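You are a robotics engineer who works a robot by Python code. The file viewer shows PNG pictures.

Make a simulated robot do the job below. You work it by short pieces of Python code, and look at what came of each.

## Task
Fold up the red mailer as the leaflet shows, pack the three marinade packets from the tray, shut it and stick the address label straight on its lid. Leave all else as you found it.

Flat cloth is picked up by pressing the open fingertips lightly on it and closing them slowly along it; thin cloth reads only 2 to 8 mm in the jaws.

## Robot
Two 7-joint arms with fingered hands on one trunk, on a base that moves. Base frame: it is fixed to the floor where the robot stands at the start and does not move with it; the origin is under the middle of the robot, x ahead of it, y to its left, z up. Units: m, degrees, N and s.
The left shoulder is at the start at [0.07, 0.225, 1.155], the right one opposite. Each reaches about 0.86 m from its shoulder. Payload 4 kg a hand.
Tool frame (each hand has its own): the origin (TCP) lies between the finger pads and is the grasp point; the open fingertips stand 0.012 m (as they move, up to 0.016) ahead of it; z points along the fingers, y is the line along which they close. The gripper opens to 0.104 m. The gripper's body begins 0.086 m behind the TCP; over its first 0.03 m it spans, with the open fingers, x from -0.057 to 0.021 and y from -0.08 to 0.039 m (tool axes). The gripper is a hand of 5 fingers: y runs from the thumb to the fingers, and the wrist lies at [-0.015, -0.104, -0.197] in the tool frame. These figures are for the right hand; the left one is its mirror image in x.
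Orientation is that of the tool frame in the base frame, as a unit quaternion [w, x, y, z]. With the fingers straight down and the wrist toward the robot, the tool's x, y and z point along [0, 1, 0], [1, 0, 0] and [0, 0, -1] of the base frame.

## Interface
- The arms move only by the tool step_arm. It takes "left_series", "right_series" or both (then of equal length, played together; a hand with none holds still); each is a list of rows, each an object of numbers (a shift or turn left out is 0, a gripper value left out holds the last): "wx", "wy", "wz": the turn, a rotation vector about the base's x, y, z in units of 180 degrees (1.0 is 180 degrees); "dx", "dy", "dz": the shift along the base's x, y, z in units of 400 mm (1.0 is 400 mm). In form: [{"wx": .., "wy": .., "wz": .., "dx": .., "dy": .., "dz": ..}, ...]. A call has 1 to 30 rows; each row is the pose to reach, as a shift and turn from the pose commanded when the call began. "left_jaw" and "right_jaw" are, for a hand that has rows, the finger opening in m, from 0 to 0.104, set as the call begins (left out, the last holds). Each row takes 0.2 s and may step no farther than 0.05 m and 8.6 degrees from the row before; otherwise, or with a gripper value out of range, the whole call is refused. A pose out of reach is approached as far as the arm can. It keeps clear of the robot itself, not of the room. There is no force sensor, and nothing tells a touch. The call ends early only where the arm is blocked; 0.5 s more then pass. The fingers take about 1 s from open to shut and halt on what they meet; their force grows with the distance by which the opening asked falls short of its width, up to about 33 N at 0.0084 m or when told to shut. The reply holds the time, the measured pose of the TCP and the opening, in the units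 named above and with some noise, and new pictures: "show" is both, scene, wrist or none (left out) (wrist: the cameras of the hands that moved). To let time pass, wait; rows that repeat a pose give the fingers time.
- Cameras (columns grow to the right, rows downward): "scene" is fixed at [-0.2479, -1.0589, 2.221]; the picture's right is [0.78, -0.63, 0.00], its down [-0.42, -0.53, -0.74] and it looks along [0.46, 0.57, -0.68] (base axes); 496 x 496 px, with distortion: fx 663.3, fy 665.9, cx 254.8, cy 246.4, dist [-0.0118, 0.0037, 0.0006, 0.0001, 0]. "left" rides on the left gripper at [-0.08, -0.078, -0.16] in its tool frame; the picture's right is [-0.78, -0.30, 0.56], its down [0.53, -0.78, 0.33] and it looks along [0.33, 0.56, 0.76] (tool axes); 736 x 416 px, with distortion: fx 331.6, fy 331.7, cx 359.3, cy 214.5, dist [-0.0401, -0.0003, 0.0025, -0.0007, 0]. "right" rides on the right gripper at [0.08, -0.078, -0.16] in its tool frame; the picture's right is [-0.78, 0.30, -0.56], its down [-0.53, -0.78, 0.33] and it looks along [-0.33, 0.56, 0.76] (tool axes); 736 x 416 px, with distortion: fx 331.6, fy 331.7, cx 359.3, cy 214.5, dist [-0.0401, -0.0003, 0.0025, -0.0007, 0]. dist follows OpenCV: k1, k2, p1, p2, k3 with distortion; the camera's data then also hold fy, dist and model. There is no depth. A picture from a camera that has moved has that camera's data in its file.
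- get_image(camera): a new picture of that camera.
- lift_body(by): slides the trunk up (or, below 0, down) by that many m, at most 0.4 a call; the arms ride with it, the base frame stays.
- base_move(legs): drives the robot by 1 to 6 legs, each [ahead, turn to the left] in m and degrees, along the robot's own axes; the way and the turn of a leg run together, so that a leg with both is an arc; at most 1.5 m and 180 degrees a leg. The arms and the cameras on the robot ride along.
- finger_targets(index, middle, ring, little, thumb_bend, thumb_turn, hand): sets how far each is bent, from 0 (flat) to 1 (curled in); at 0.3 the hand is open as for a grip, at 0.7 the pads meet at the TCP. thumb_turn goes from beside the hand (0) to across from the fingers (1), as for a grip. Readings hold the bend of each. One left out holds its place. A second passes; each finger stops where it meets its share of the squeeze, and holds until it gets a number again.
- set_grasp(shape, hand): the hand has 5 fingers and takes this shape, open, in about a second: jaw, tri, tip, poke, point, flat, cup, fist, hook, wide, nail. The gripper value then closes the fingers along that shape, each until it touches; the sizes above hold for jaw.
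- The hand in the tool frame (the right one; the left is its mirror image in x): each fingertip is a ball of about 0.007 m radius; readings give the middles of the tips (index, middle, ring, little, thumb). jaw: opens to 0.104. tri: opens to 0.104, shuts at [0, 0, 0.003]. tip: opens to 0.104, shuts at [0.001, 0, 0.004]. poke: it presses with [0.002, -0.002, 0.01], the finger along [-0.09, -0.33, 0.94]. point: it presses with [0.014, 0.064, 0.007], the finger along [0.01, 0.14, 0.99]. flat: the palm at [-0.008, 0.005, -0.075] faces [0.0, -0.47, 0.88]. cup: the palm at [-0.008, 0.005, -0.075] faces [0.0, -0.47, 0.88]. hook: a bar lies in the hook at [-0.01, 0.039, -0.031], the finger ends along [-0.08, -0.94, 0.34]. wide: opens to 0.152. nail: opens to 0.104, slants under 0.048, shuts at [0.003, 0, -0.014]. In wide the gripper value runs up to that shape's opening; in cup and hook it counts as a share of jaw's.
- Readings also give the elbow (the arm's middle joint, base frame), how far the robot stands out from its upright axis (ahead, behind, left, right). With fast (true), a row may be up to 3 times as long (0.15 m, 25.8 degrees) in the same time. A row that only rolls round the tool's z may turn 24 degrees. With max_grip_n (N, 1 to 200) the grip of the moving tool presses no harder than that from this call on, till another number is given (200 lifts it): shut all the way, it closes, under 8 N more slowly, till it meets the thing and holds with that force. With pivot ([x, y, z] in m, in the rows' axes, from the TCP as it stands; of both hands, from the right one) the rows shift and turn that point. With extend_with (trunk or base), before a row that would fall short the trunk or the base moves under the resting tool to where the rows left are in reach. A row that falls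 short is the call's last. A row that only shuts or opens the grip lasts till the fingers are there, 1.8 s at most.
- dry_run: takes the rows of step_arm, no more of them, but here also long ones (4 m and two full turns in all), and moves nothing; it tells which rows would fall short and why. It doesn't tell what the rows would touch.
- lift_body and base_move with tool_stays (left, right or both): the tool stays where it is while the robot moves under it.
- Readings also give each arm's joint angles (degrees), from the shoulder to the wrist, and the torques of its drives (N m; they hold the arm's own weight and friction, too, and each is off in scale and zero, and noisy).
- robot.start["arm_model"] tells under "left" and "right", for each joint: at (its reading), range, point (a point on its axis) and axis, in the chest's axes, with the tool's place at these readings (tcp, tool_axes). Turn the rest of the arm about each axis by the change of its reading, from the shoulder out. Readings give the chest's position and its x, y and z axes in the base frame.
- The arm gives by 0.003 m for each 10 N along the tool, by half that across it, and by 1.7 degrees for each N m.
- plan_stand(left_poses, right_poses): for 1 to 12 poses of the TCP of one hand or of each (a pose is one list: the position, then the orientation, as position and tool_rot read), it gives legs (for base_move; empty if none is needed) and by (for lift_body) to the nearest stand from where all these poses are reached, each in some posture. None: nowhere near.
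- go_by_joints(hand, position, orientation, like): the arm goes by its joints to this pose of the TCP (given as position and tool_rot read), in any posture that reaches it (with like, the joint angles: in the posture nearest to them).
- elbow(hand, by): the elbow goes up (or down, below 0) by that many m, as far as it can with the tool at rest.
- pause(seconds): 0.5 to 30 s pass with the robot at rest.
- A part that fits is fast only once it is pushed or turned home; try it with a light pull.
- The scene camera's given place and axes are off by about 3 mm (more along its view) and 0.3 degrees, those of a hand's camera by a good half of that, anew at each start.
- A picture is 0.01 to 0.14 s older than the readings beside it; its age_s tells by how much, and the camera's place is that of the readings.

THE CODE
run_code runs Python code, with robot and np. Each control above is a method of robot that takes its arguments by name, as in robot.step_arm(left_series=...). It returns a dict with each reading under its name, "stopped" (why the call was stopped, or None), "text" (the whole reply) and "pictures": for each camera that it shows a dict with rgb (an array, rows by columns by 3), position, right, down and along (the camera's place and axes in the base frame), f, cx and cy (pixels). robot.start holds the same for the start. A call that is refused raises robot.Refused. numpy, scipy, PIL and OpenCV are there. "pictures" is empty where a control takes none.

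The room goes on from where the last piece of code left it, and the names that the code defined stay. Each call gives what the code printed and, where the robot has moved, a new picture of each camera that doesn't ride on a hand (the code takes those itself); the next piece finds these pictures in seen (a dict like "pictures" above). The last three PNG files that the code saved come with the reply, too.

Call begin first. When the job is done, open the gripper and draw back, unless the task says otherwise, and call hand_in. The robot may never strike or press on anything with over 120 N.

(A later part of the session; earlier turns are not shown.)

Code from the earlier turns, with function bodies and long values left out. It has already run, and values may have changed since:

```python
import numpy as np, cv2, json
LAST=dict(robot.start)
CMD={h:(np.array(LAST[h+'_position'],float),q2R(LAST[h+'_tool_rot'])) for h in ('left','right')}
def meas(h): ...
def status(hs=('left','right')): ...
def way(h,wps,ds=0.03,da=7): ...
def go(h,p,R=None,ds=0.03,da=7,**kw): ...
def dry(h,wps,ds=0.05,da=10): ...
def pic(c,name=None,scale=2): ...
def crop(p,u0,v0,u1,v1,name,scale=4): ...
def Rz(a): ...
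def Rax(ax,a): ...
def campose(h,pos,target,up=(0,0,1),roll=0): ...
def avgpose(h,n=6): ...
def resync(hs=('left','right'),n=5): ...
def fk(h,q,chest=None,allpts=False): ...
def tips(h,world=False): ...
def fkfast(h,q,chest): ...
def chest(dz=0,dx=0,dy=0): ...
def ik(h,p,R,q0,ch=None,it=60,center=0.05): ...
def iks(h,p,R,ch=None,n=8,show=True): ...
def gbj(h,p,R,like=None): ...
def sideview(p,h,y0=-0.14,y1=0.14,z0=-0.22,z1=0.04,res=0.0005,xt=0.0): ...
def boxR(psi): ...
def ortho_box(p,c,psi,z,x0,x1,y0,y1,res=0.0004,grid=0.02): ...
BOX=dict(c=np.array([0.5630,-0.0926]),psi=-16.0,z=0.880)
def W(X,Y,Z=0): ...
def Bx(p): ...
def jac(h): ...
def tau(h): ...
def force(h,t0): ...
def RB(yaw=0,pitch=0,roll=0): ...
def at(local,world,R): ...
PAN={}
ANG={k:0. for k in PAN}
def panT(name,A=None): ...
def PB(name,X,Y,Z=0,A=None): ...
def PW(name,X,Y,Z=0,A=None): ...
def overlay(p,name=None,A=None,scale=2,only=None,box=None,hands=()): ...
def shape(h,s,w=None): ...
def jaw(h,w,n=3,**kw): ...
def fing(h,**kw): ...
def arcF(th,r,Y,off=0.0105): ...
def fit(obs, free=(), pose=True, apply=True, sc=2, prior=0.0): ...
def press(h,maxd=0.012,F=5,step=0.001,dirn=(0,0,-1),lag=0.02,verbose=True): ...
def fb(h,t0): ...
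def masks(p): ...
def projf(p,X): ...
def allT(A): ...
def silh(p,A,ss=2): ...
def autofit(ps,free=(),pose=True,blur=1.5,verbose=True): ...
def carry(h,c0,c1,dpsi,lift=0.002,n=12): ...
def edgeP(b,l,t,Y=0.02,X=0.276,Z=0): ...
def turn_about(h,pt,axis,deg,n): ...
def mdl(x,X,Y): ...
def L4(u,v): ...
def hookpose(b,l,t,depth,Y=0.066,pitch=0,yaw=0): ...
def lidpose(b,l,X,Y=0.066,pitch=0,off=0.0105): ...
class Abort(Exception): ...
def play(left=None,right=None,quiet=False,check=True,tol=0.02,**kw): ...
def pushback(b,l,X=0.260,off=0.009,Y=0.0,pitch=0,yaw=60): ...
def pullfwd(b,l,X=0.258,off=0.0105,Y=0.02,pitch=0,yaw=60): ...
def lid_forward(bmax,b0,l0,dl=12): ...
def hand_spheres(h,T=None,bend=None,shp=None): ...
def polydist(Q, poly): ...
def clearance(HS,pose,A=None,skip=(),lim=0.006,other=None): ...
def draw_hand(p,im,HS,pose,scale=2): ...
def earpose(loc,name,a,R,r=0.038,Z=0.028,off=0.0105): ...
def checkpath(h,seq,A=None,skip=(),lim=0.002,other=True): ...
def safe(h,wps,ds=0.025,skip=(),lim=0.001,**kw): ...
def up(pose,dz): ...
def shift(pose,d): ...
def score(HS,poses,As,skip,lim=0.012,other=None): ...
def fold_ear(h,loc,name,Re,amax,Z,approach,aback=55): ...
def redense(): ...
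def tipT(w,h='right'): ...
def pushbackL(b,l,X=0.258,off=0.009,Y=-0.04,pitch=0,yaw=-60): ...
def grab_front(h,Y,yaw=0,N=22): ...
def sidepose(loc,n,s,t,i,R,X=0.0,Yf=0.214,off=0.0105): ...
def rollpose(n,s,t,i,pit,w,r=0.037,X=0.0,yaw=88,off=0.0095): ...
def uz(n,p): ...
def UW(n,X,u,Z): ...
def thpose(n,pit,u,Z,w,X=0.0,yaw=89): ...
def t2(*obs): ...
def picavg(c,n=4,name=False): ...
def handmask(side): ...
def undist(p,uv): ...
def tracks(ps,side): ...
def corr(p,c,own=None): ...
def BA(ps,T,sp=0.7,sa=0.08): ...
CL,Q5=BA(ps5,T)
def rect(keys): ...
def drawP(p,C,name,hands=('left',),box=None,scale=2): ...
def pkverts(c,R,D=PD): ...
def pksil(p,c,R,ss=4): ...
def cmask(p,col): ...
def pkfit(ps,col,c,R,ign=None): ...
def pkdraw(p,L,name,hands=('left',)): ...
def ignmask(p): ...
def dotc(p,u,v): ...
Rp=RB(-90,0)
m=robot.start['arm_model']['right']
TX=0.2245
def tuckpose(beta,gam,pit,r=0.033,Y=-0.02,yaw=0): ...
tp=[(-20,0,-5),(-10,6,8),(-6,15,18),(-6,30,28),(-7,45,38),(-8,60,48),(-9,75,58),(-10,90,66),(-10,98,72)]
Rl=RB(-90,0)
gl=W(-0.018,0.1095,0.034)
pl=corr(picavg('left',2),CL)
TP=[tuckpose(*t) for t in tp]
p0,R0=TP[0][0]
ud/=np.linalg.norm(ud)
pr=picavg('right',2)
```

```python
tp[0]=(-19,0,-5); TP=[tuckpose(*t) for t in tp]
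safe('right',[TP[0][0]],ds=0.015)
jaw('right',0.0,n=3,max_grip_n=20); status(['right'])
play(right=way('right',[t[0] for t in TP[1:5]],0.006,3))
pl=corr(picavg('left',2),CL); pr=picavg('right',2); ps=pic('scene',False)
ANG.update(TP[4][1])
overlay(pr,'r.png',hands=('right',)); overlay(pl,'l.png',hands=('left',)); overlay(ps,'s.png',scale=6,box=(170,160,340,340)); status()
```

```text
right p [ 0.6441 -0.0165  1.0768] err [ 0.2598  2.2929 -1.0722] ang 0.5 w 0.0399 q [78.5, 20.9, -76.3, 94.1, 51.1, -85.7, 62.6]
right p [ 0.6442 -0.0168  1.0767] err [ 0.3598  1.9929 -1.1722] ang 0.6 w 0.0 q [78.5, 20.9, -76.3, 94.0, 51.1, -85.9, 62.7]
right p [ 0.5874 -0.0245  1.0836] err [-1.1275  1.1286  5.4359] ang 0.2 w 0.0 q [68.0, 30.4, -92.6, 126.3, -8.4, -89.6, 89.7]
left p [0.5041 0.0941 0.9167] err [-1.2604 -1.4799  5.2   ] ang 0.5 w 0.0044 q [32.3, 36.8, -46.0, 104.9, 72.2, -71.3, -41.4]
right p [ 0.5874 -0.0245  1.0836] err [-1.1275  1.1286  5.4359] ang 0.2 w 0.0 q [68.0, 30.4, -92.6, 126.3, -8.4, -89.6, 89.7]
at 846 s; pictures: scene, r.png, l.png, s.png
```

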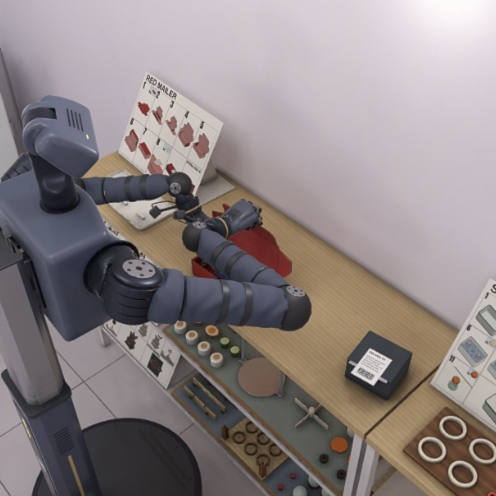

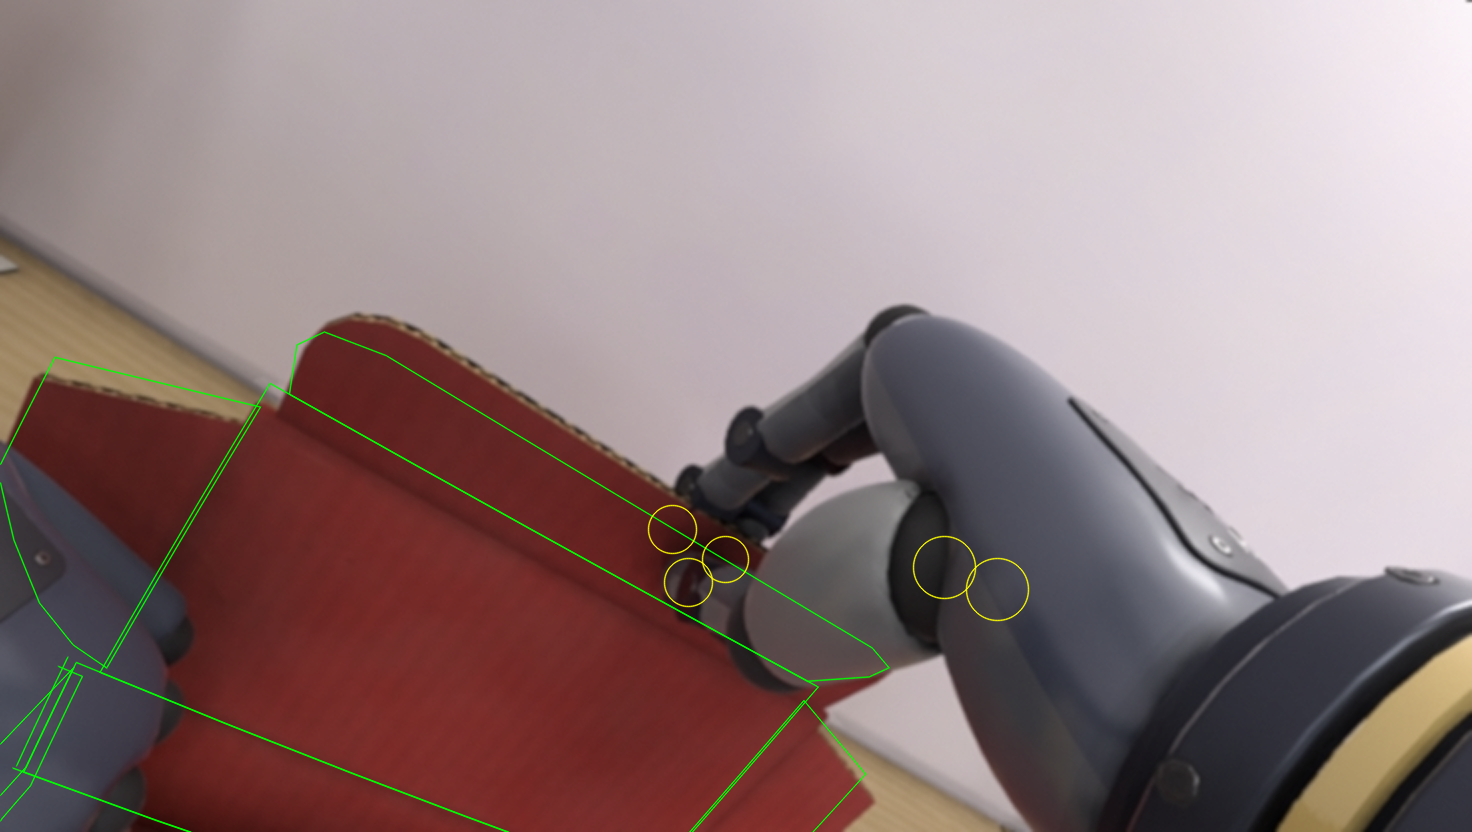

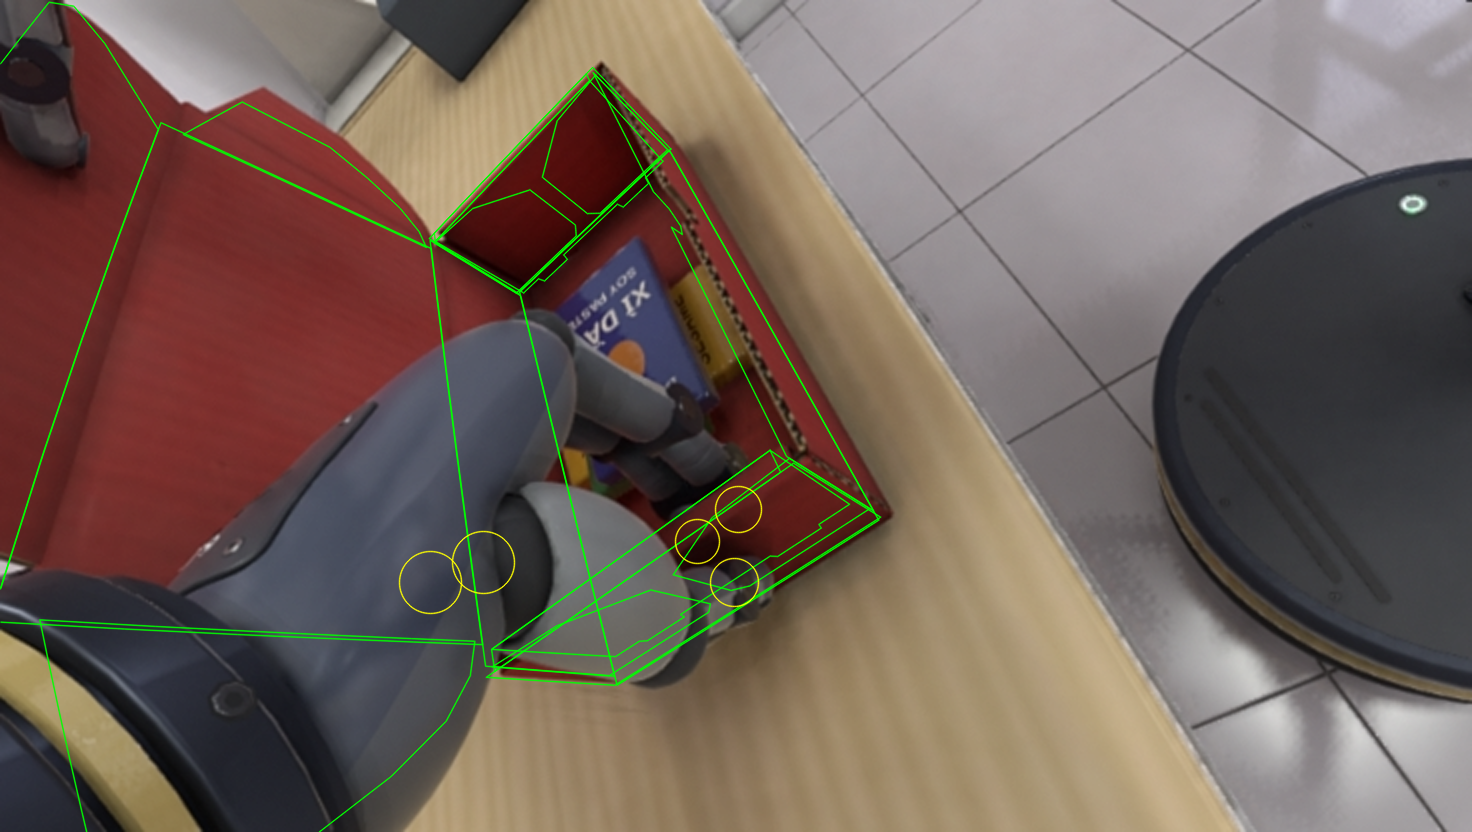

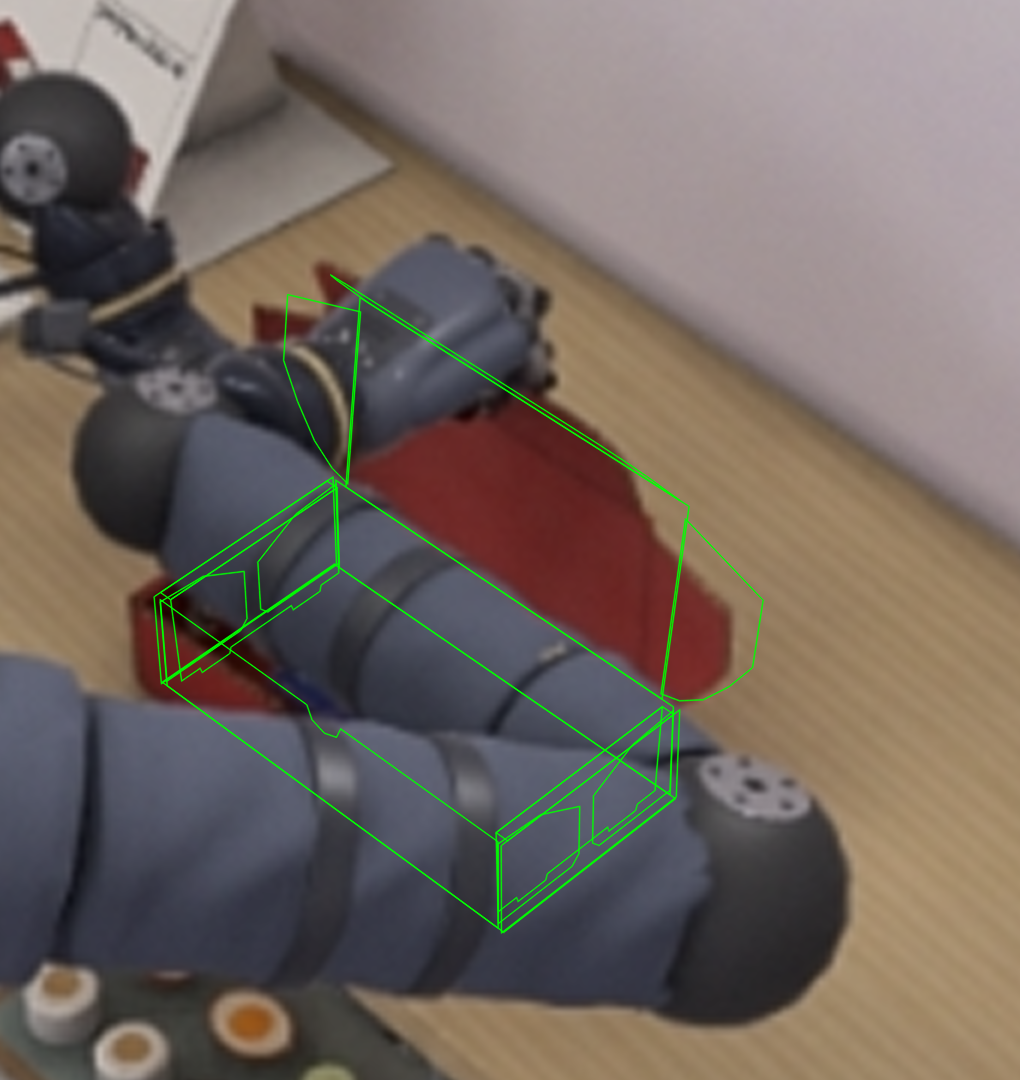

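```python
ANG.update(lid=-2,tuck=22)
autofit([pr],['lid','tuck'],pose=False); overlay(pr,'r.png',hands=('right',))
def inpanel(k,p,A=None):
    R,t=panT(k,A); return R.T@(Bx(p)-t)
print([np.round(inpanel('tuck',t)-[TX,0,0],4) for t in tips('right',True)[[0,1,4]]])
print(LAST['right_torques'] if 'right_torques' in LAST else LAST.keys())
```

```text
c [ 0.5374 -0.0118] psi 7.0 {'lid': 0.4, 'tuck': 20.8} rms 0.046
[array([ 0.0311, -0.0091, -0.0089]), array([ 0.0324, -0.028 , -0.0083]), array([ 0.0295, -0.0185,  0.0038])]
dict_keys(['stopped', 'text', 'time_s', 'left_position', 'left_tool_rot', 'left_grip_width', 'left_shape', 'left_bend', 'left_fingertips', 'left_joint angles', 'left_joint torques', 'left_elbow', 'right_position', 'right_tool_rot', 'right_grip_width', 'right_shape', 'right_bend', 'right_fingertips', 'right_joint angles', 'right_joint torques', 'right_elbow', 'trunk travel left (down, up)', 'robot x, y, heading', 'stands out', 'chest position', 'chest axes', 'pictures', 'arm_model', "left joints allow a turn about the tool's z of", 'taken', 'left hand out of reach, approached as far as the arm can', "right joints allow a turn about the tool's z of", 'right hand out of reach, approached as far as the arm can'])
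at 846 s; pictures: r.png
```

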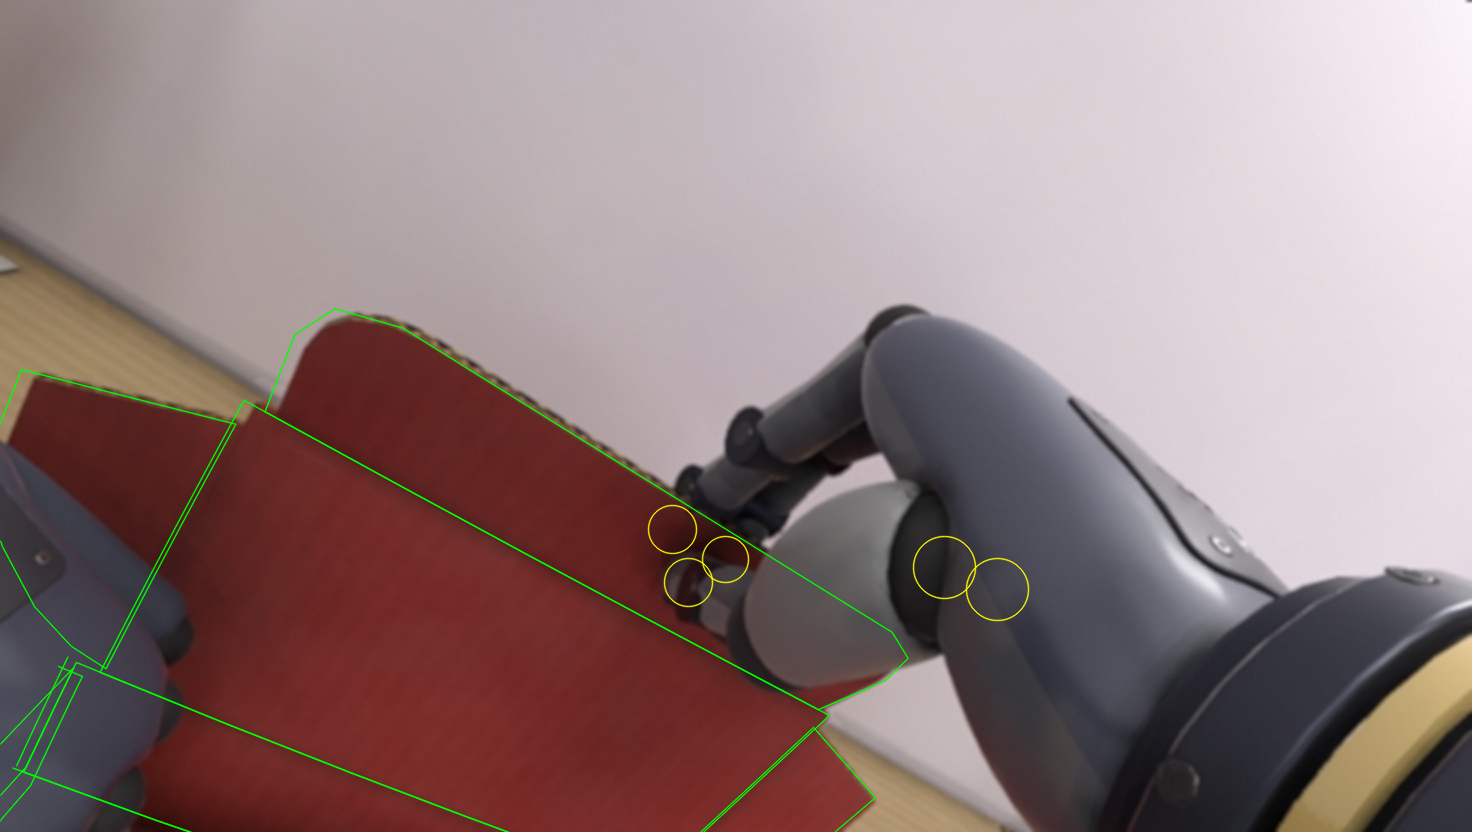

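```python
tp2=[(-6,50,43),(-7,62,50),(-8,75,58)]
TP=[tuckpose(*t,r=0.031) for t in tp2]
play(right=way('right',[t[0] for t in TP],0.004,3))
pr=picavg('right',2); ANG.update(lid=-6,tuck=65)
autofit([pr],['lid','tuck'],pose=False); overlay(pr,'r.png',hands=('right',))
pl=corr(picavg('left',2),CL); overlay(pl,'l.png',hands=('right',))
print([np.round(inpanel('tuck',t)-[TX,0,0],4) for t in tips('right',True)[[0,1,4]]]); print(LAST['right_elbow'])
```

```text
right p [ 0.5794 -0.0256  1.0715] err [-1.7736  0.9374  7.9476] ang 0.7 w 0.0 q [61.1, 29.5, -103.7, 121.6, -41.7, -92.3, 98.7]
c [ 0.5374 -0.0118] psi 7.0 {'lid': -5.1, 'tuck': 58.6} rms 0.032
[array([ 0.0308, -0.0097, -0.0052]), array([ 0.0315, -0.0257, -0.0055]), array([ 0.0312, -0.0185,  0.0059])]
[0.3896, -0.3713, 1.1432]
at 848 s; pictures: scene, r.png, l.png
```

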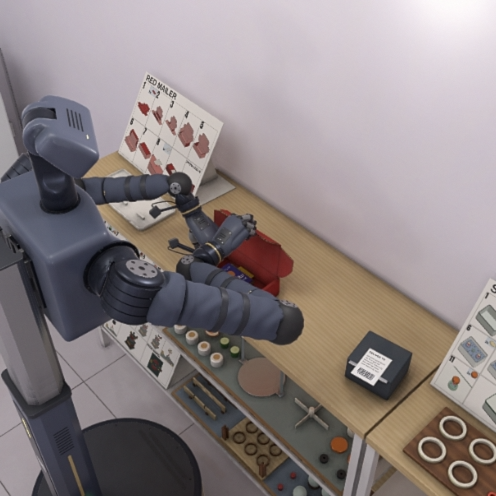

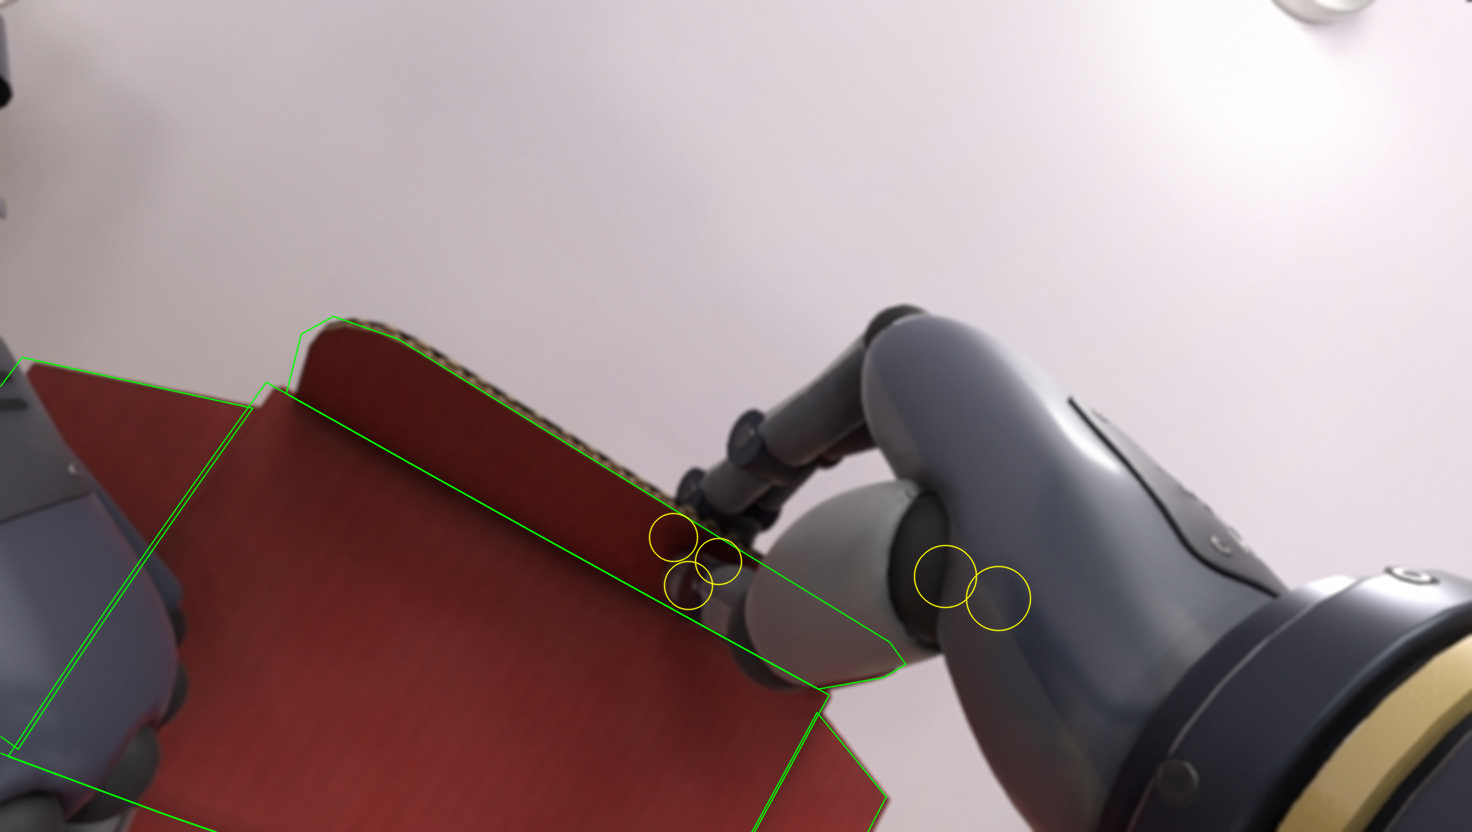

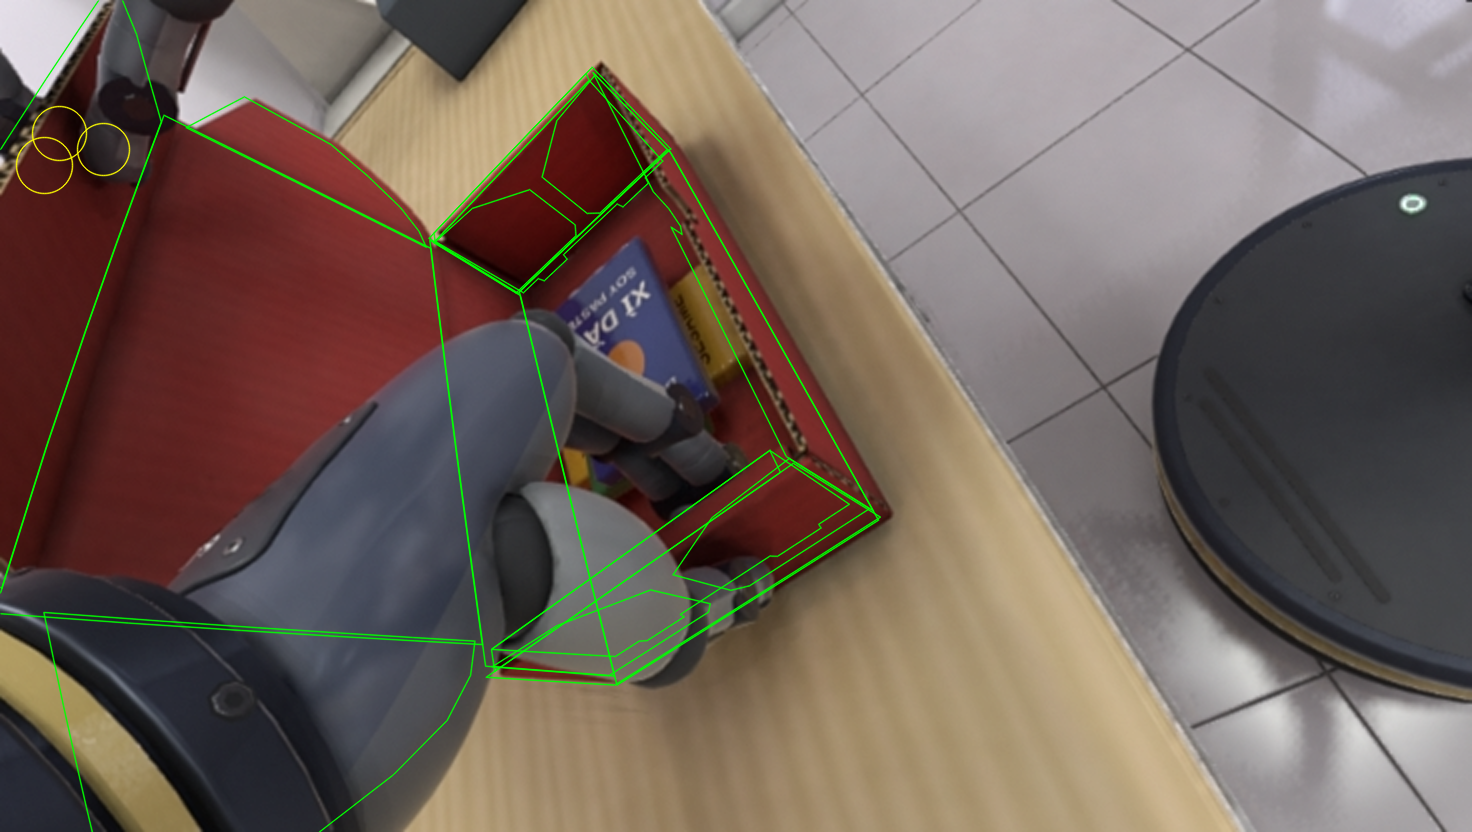

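```python
tp3=[(-7,72,66),(-7,82,75),(-7,92,84)]
TP=[tuckpose(*t,r=0.031) for t in tp3]
print(checkpath('right',[t[0] for t in TP],[t[1] for t in TP],skip=(('*','tuck'),),lim=0.02))
print(dry('right',way('right',[t[0] for t in TP],0.004,3))[:500])
```

```text
{}
every row is in reach
right fingertips at the last pose, as now bent (base frame): [[0.58, -0.016, 1.056], [0.581, -0.034, 1.057], [0.514, -0.059, 1.057], [0.51, -0.071, 1.055], [0.578, -0.026, 1.046]]
at 848 s; pictures: scene
```

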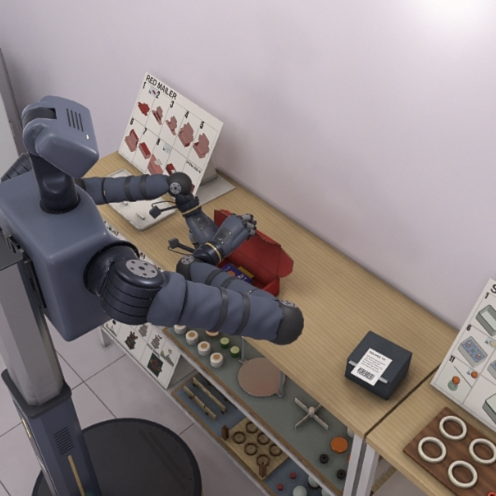

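```python
play(right=way('right',[t[0] for t in TP],0.004,3))
pr=picavg('right',2); ANG.update(lid=-6,tuck=85)
autofit([pr],['lid','tuck'],pose=False); overlay(pr,'r.png',hands=('right',))
pl=corr(picavg('left',2),CL); overlay(pl,'l.png',hands=('right',))
print([np.round(inpanel('tuck',t)-[TX,0,0],4) for t in tips('right',True)[[0,1,4]]]); print(LAST['right_elbow'])
```

```text
right p [ 0.5747 -0.0254  1.0567] err [-1.5185  1.7498  3.5083] ang 0.7 w 0.0 q [53.5, 24.9, -110.2, 102.8, -74.1, -98.8, 111.5]
c [ 0.5374 -0.0118] psi 7.0 {'lid': -8.1, 'tuck': 87.3} rms 0.047
[array([ 0.0342, -0.0089, -0.0043]), array([ 0.0348, -0.0249, -0.0045]), array([ 0.0345, -0.0177,  0.0068])]
[0.3752, -0.3449, 1.1032]
at 850 s; pictures: scene, r.png, l.png
```

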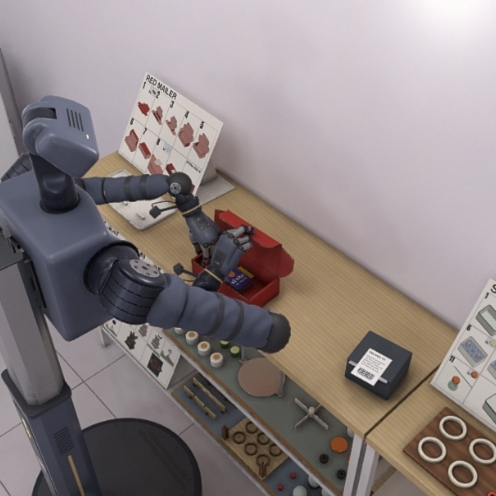

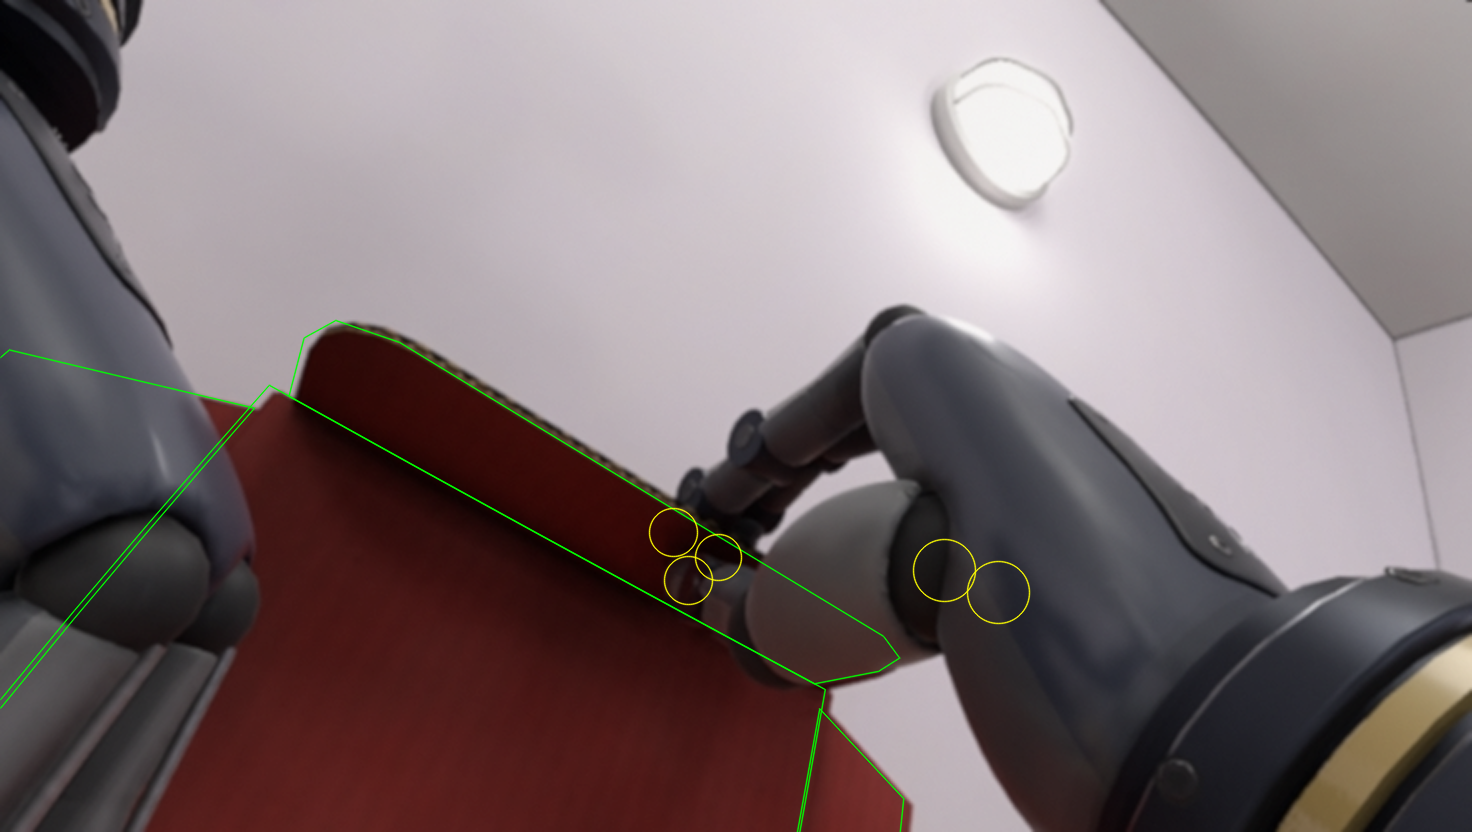

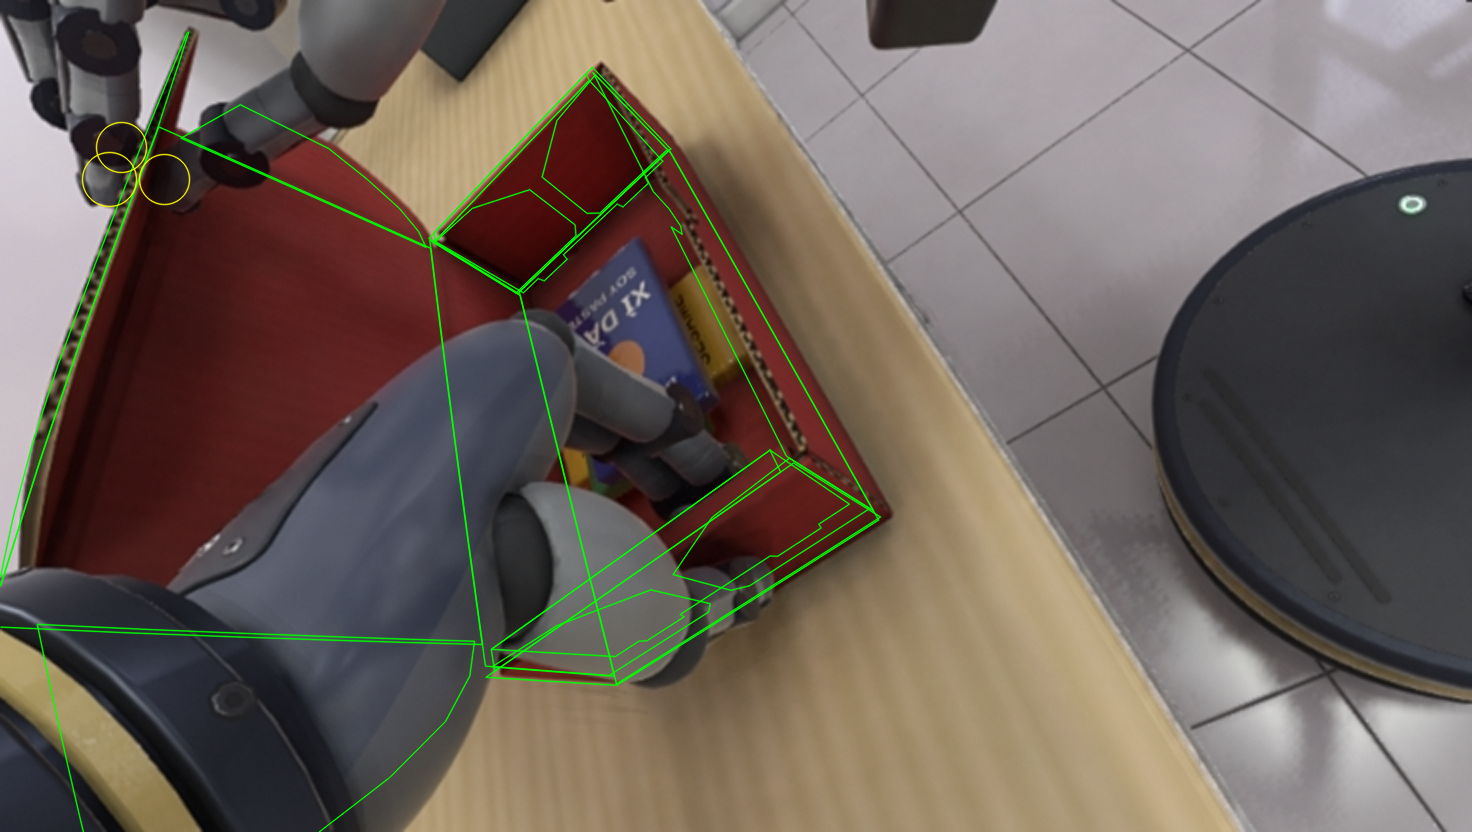

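```python
TP=[tuckpose(-7,101,92,r=0.032)]
play(right=way('right',[t[0] for t in TP],0.004,3))
pr=picavg('right',2); ANG.update(lid=-8,tuck=95); autofit([pr],['lid','tuck'],pose=False)
TP=[tuckpose(-10,80,70,r=0.033),tuckpose(-13,58,48,r=0.033)]
play(right=way('right',[t[0] for t in TP],0.005,4))
jaw('right',0.035,n=3,max_grip_n=200)
pr=picavg('right',2); ANG.update(lid=-16,tuck=56); autofit([pr],['lid','tuck'],pose=False); overlay(pr,'r.png',hands=('right',))
pl=corr(picavg('left',2),CL); overlay(pl,'l.png',hands=('right',))
print([np.round(inpanel('tuck',t)-[TX,0,0],4) for t in tips('right',True)[[0,1,4]]])
```

```text
right p [ 0.5747 -0.0246  1.0517] err [-0.3162  2.6984  3.8593] ang 0.6 w 0.0 q [49.3, 23.0, -108.1, 94.1, -83.7, -100.0, 115.6]
c [ 0.5374 -0.0118] psi 7.0 {'lid': -8.1, 'tuck': 98.3} rms 0.058
right p [ 0.5962 -0.0236  1.0738] err [-0.1262  1.0648  0.5703] ang 0.2 w 0.0 q [58.4, 30.5, -91.0, 123.3, -26.9, -86.2, 88.8]
c [ 0.5374 -0.0118] psi 7.0 {'lid': -16.3, 'tuck': 63.2} rms 0.039
[array([ 0.0394, -0.0117, -0.0238]), array([ 0.0392, -0.029 , -0.0229]), array([ 0.0389, -0.0198,  0.027 ])]
at 856 s; pictures: scene, r.png, l.png
```

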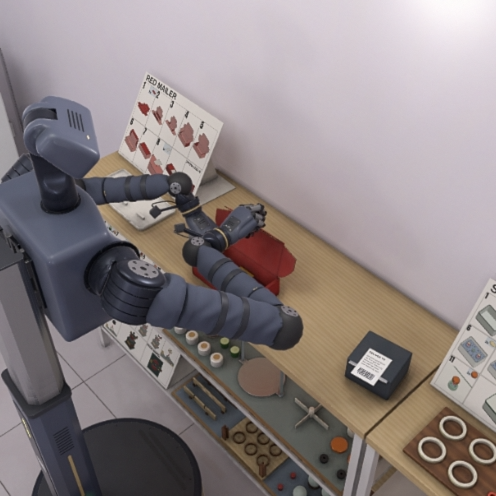

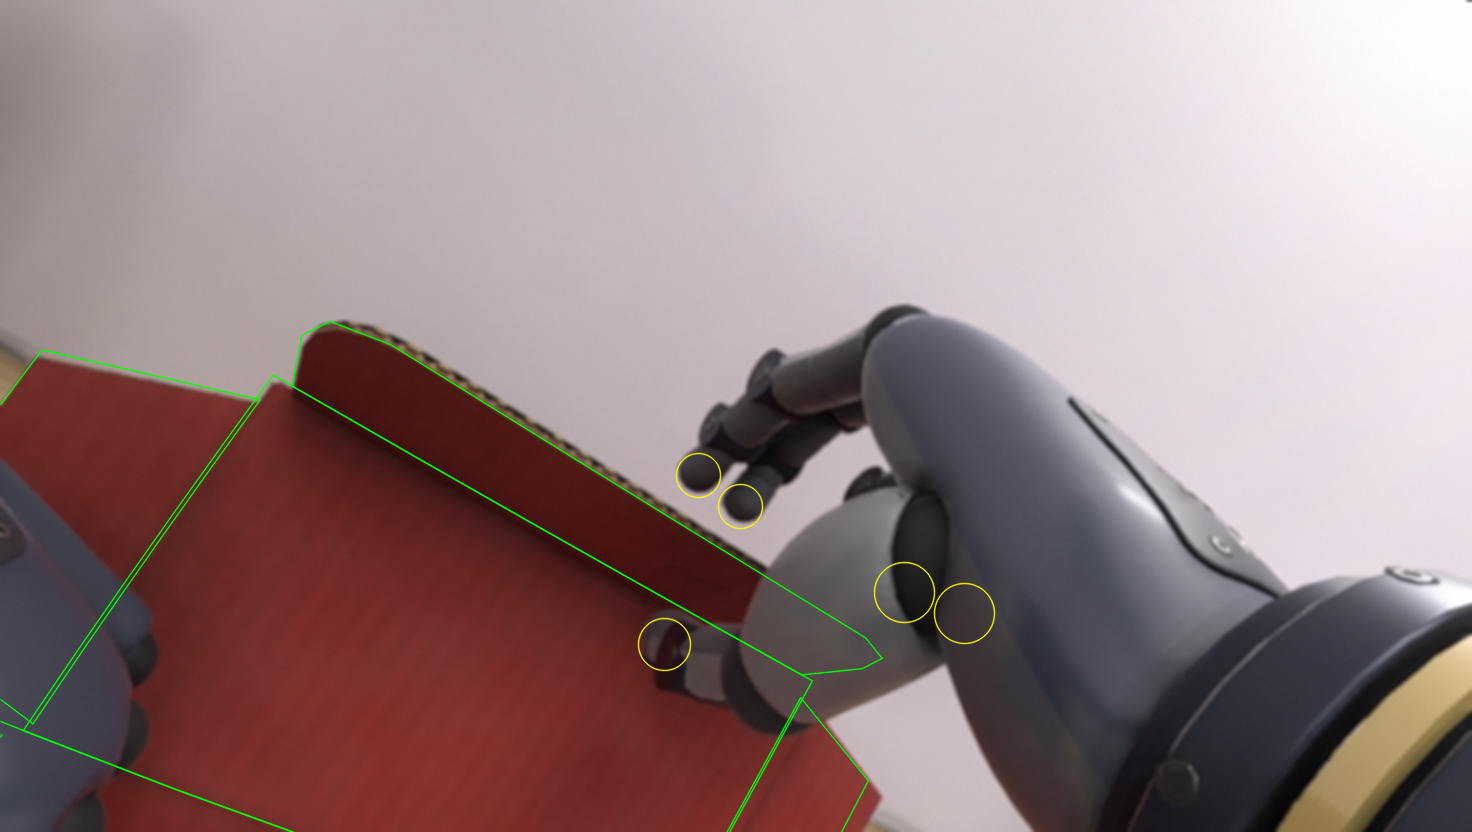

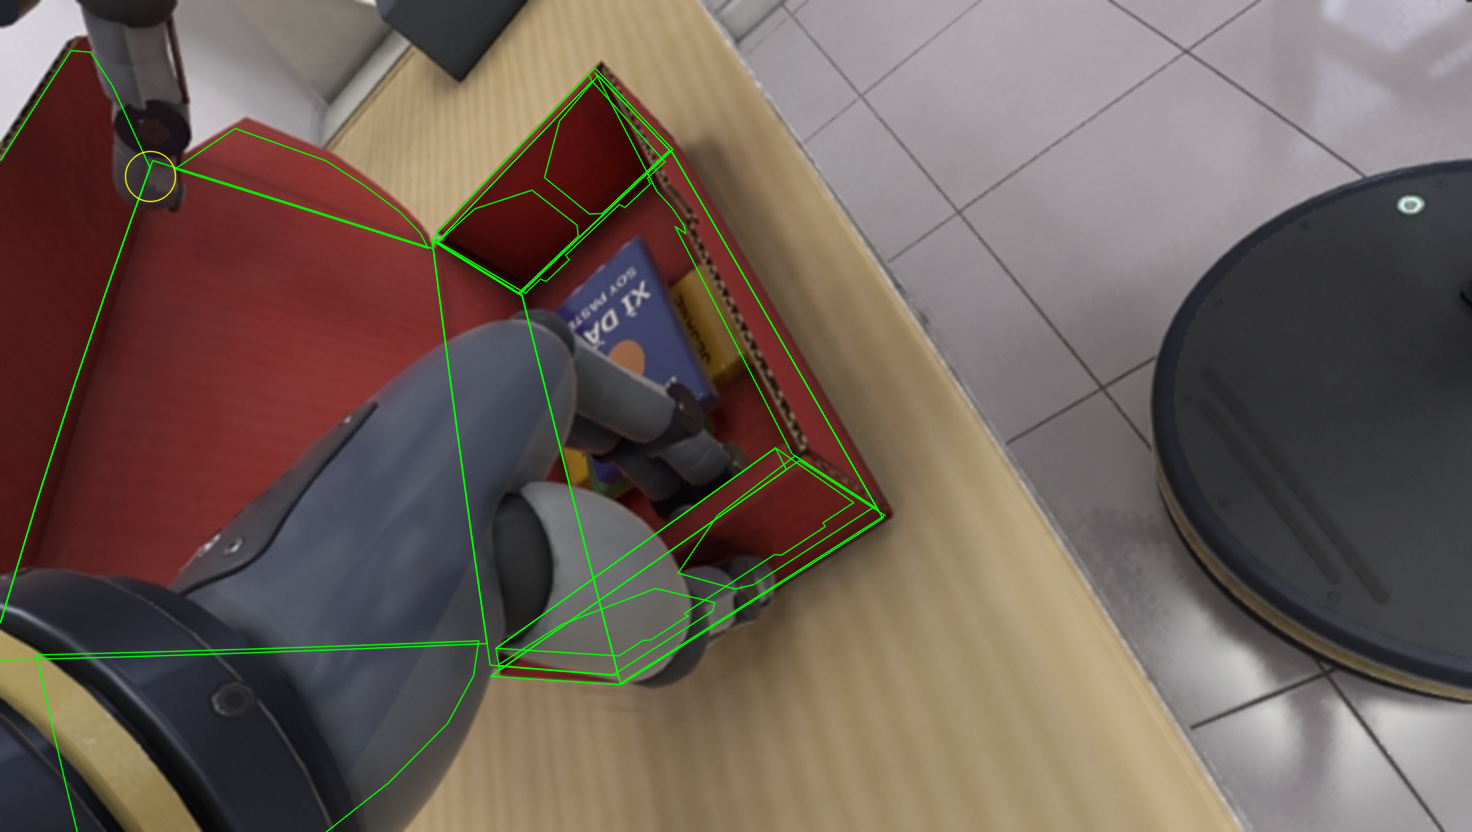

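```python
ANG.update(lid=-15.5,tuck=62)
p0,R0=CMD['right']
w1=[(p0-0.028*R0[:,2]+[0,-0.01,0],R0),(W(0.02,-0.12,0.215),RB(25,45)),(W(0.03,-0.20,0.19),RB(60,45,0))]
print(checkpath('right',way('right',w1,0.006,3),lim=0.006)); print(dry('right',way('right',w1,0.03))[:300])
def wingpinch(n,gam,beta=None,r=0.029,s=0.068,lag=0,tilt=0):
    sy=1 if n=='L' else -1; k='wing'+n; A={k:gam,'lid':ANG['lid'] if beta is None else beta}
    R,_=panT(k,{**A,k:gam-lag}); R=Rz(BOX['psi'])@R
    z=-sy*R[:,1]; y=-R[:,2]; x=np.cross(y,z); Rt=np.stack([x,y,z],1)
    Rt=Rax(y,tilt*sy)@Rt
    return at(np.array([0,0,0.003]),PW(k,0.1145+s,sy*(0.102+r),-0.001,A),Rt),A
for tilt in (0,20):
    WP=[wingpinch('R',g,tilt=tilt) for g in (0,15,30,45,60,75,90,97)]
    pre=(WP[0][0][0]-0.04*WP[0][0][1][:,2],WP[0][0][1])
    print(tilt,np.round(WP[0][0][1],2),np.round(Bx(WP[-1][0][0]),3))
    print(checkpath('right',[pre]+[t[0] for t in WP],[WP[0][1]]+[t[1] for t in WP],skip=(('*','wingR'),),lim=0.012))
    print(dry('right',way('right',w1+[pre]+[t[0] for t in WP],0.06,15))[:400])
```

```text
{}
every row is in reach
right fingertips at the last pose, as now bent (base frame): [[0.592, -0.183, 1.088], [0.608, -0.191, 1.087], [0.597, -0.256, 1.108], [0.607, -0.265, 1.111], [0.586, -0.22, 1.053]]
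0 [[ 0.27  0.96 -0.12]
 [ 0.03  0.12  0.99]
 [ 0.96 -0.27  0.  ]] [ 0.044 -0.099  0.132]
{}
every row is in reach
right fingertips at the last pose, as now bent (base frame): [[0.601, -0.128, 1.023], [0.596, -0.128, 1.005], [0.533, -0.097, 1.005], [0.524, -0.096, 0.995], [0.597, -0.077, 1.013]]
20 [[ 0.21  0.96 -0.21]
 [ 0.37  0.12  0.92]
 [ 0.91 -0.27 -0.33]] [ 0.045 -0.099  0.132]
{}
every row is in reach
right fingertips at the last pose, as now bent (base frame): [[0.603, -0.128, 1.021], [0.593, -0.128, 1.007], [0.534, -0.096, 1.028], [0.523, -0.096, 1.021], [0.597, -0.077, 1.013]]
at 856 s; pictures: scene
```

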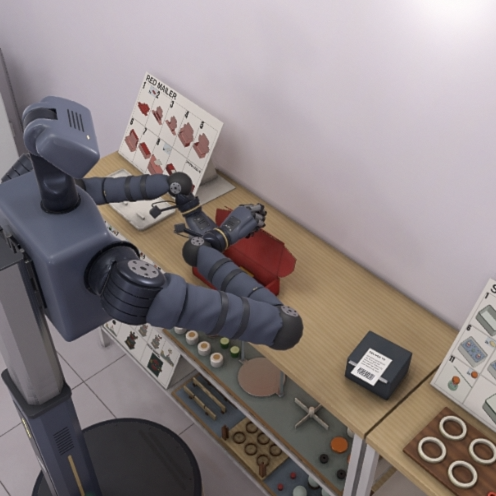

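```python
WP=[wingpinch('R',g,tilt=15) for g in (0,15,30,45,60,75,90,97)]
pre=(WP[0][0][0]-0.045*WP[0][0][1][:,2],WP[0][0][1])
safe('right',w1+[pre],ds=0.025)
pr=picavg('right',3); pl=corr(picavg('left',2),CL)
autofit([pr],['lid','tuck'],pose=False); overlay(pr,'r.png',hands=('right',)); overlay(pl,'l.png',hands=('right',)); print(LAST['right_elbow'])
```

```text
right p [ 0.6396 -0.1761  1.0175] err [1.5754 1.9732 0.2689] ang 0.3 w 0.0341 q [65.0, 56.6, -90.6, 80.9, -14.5, 33.7, 173.5]
c [ 0.5374 -0.0118] psi 7.0 {'lid': -12.1, 'tuck': 53.9} rms 0.057
[0.3114, -0.4906, 1.2046]
at 862 s; pictures: scene, r.png, l.png
```

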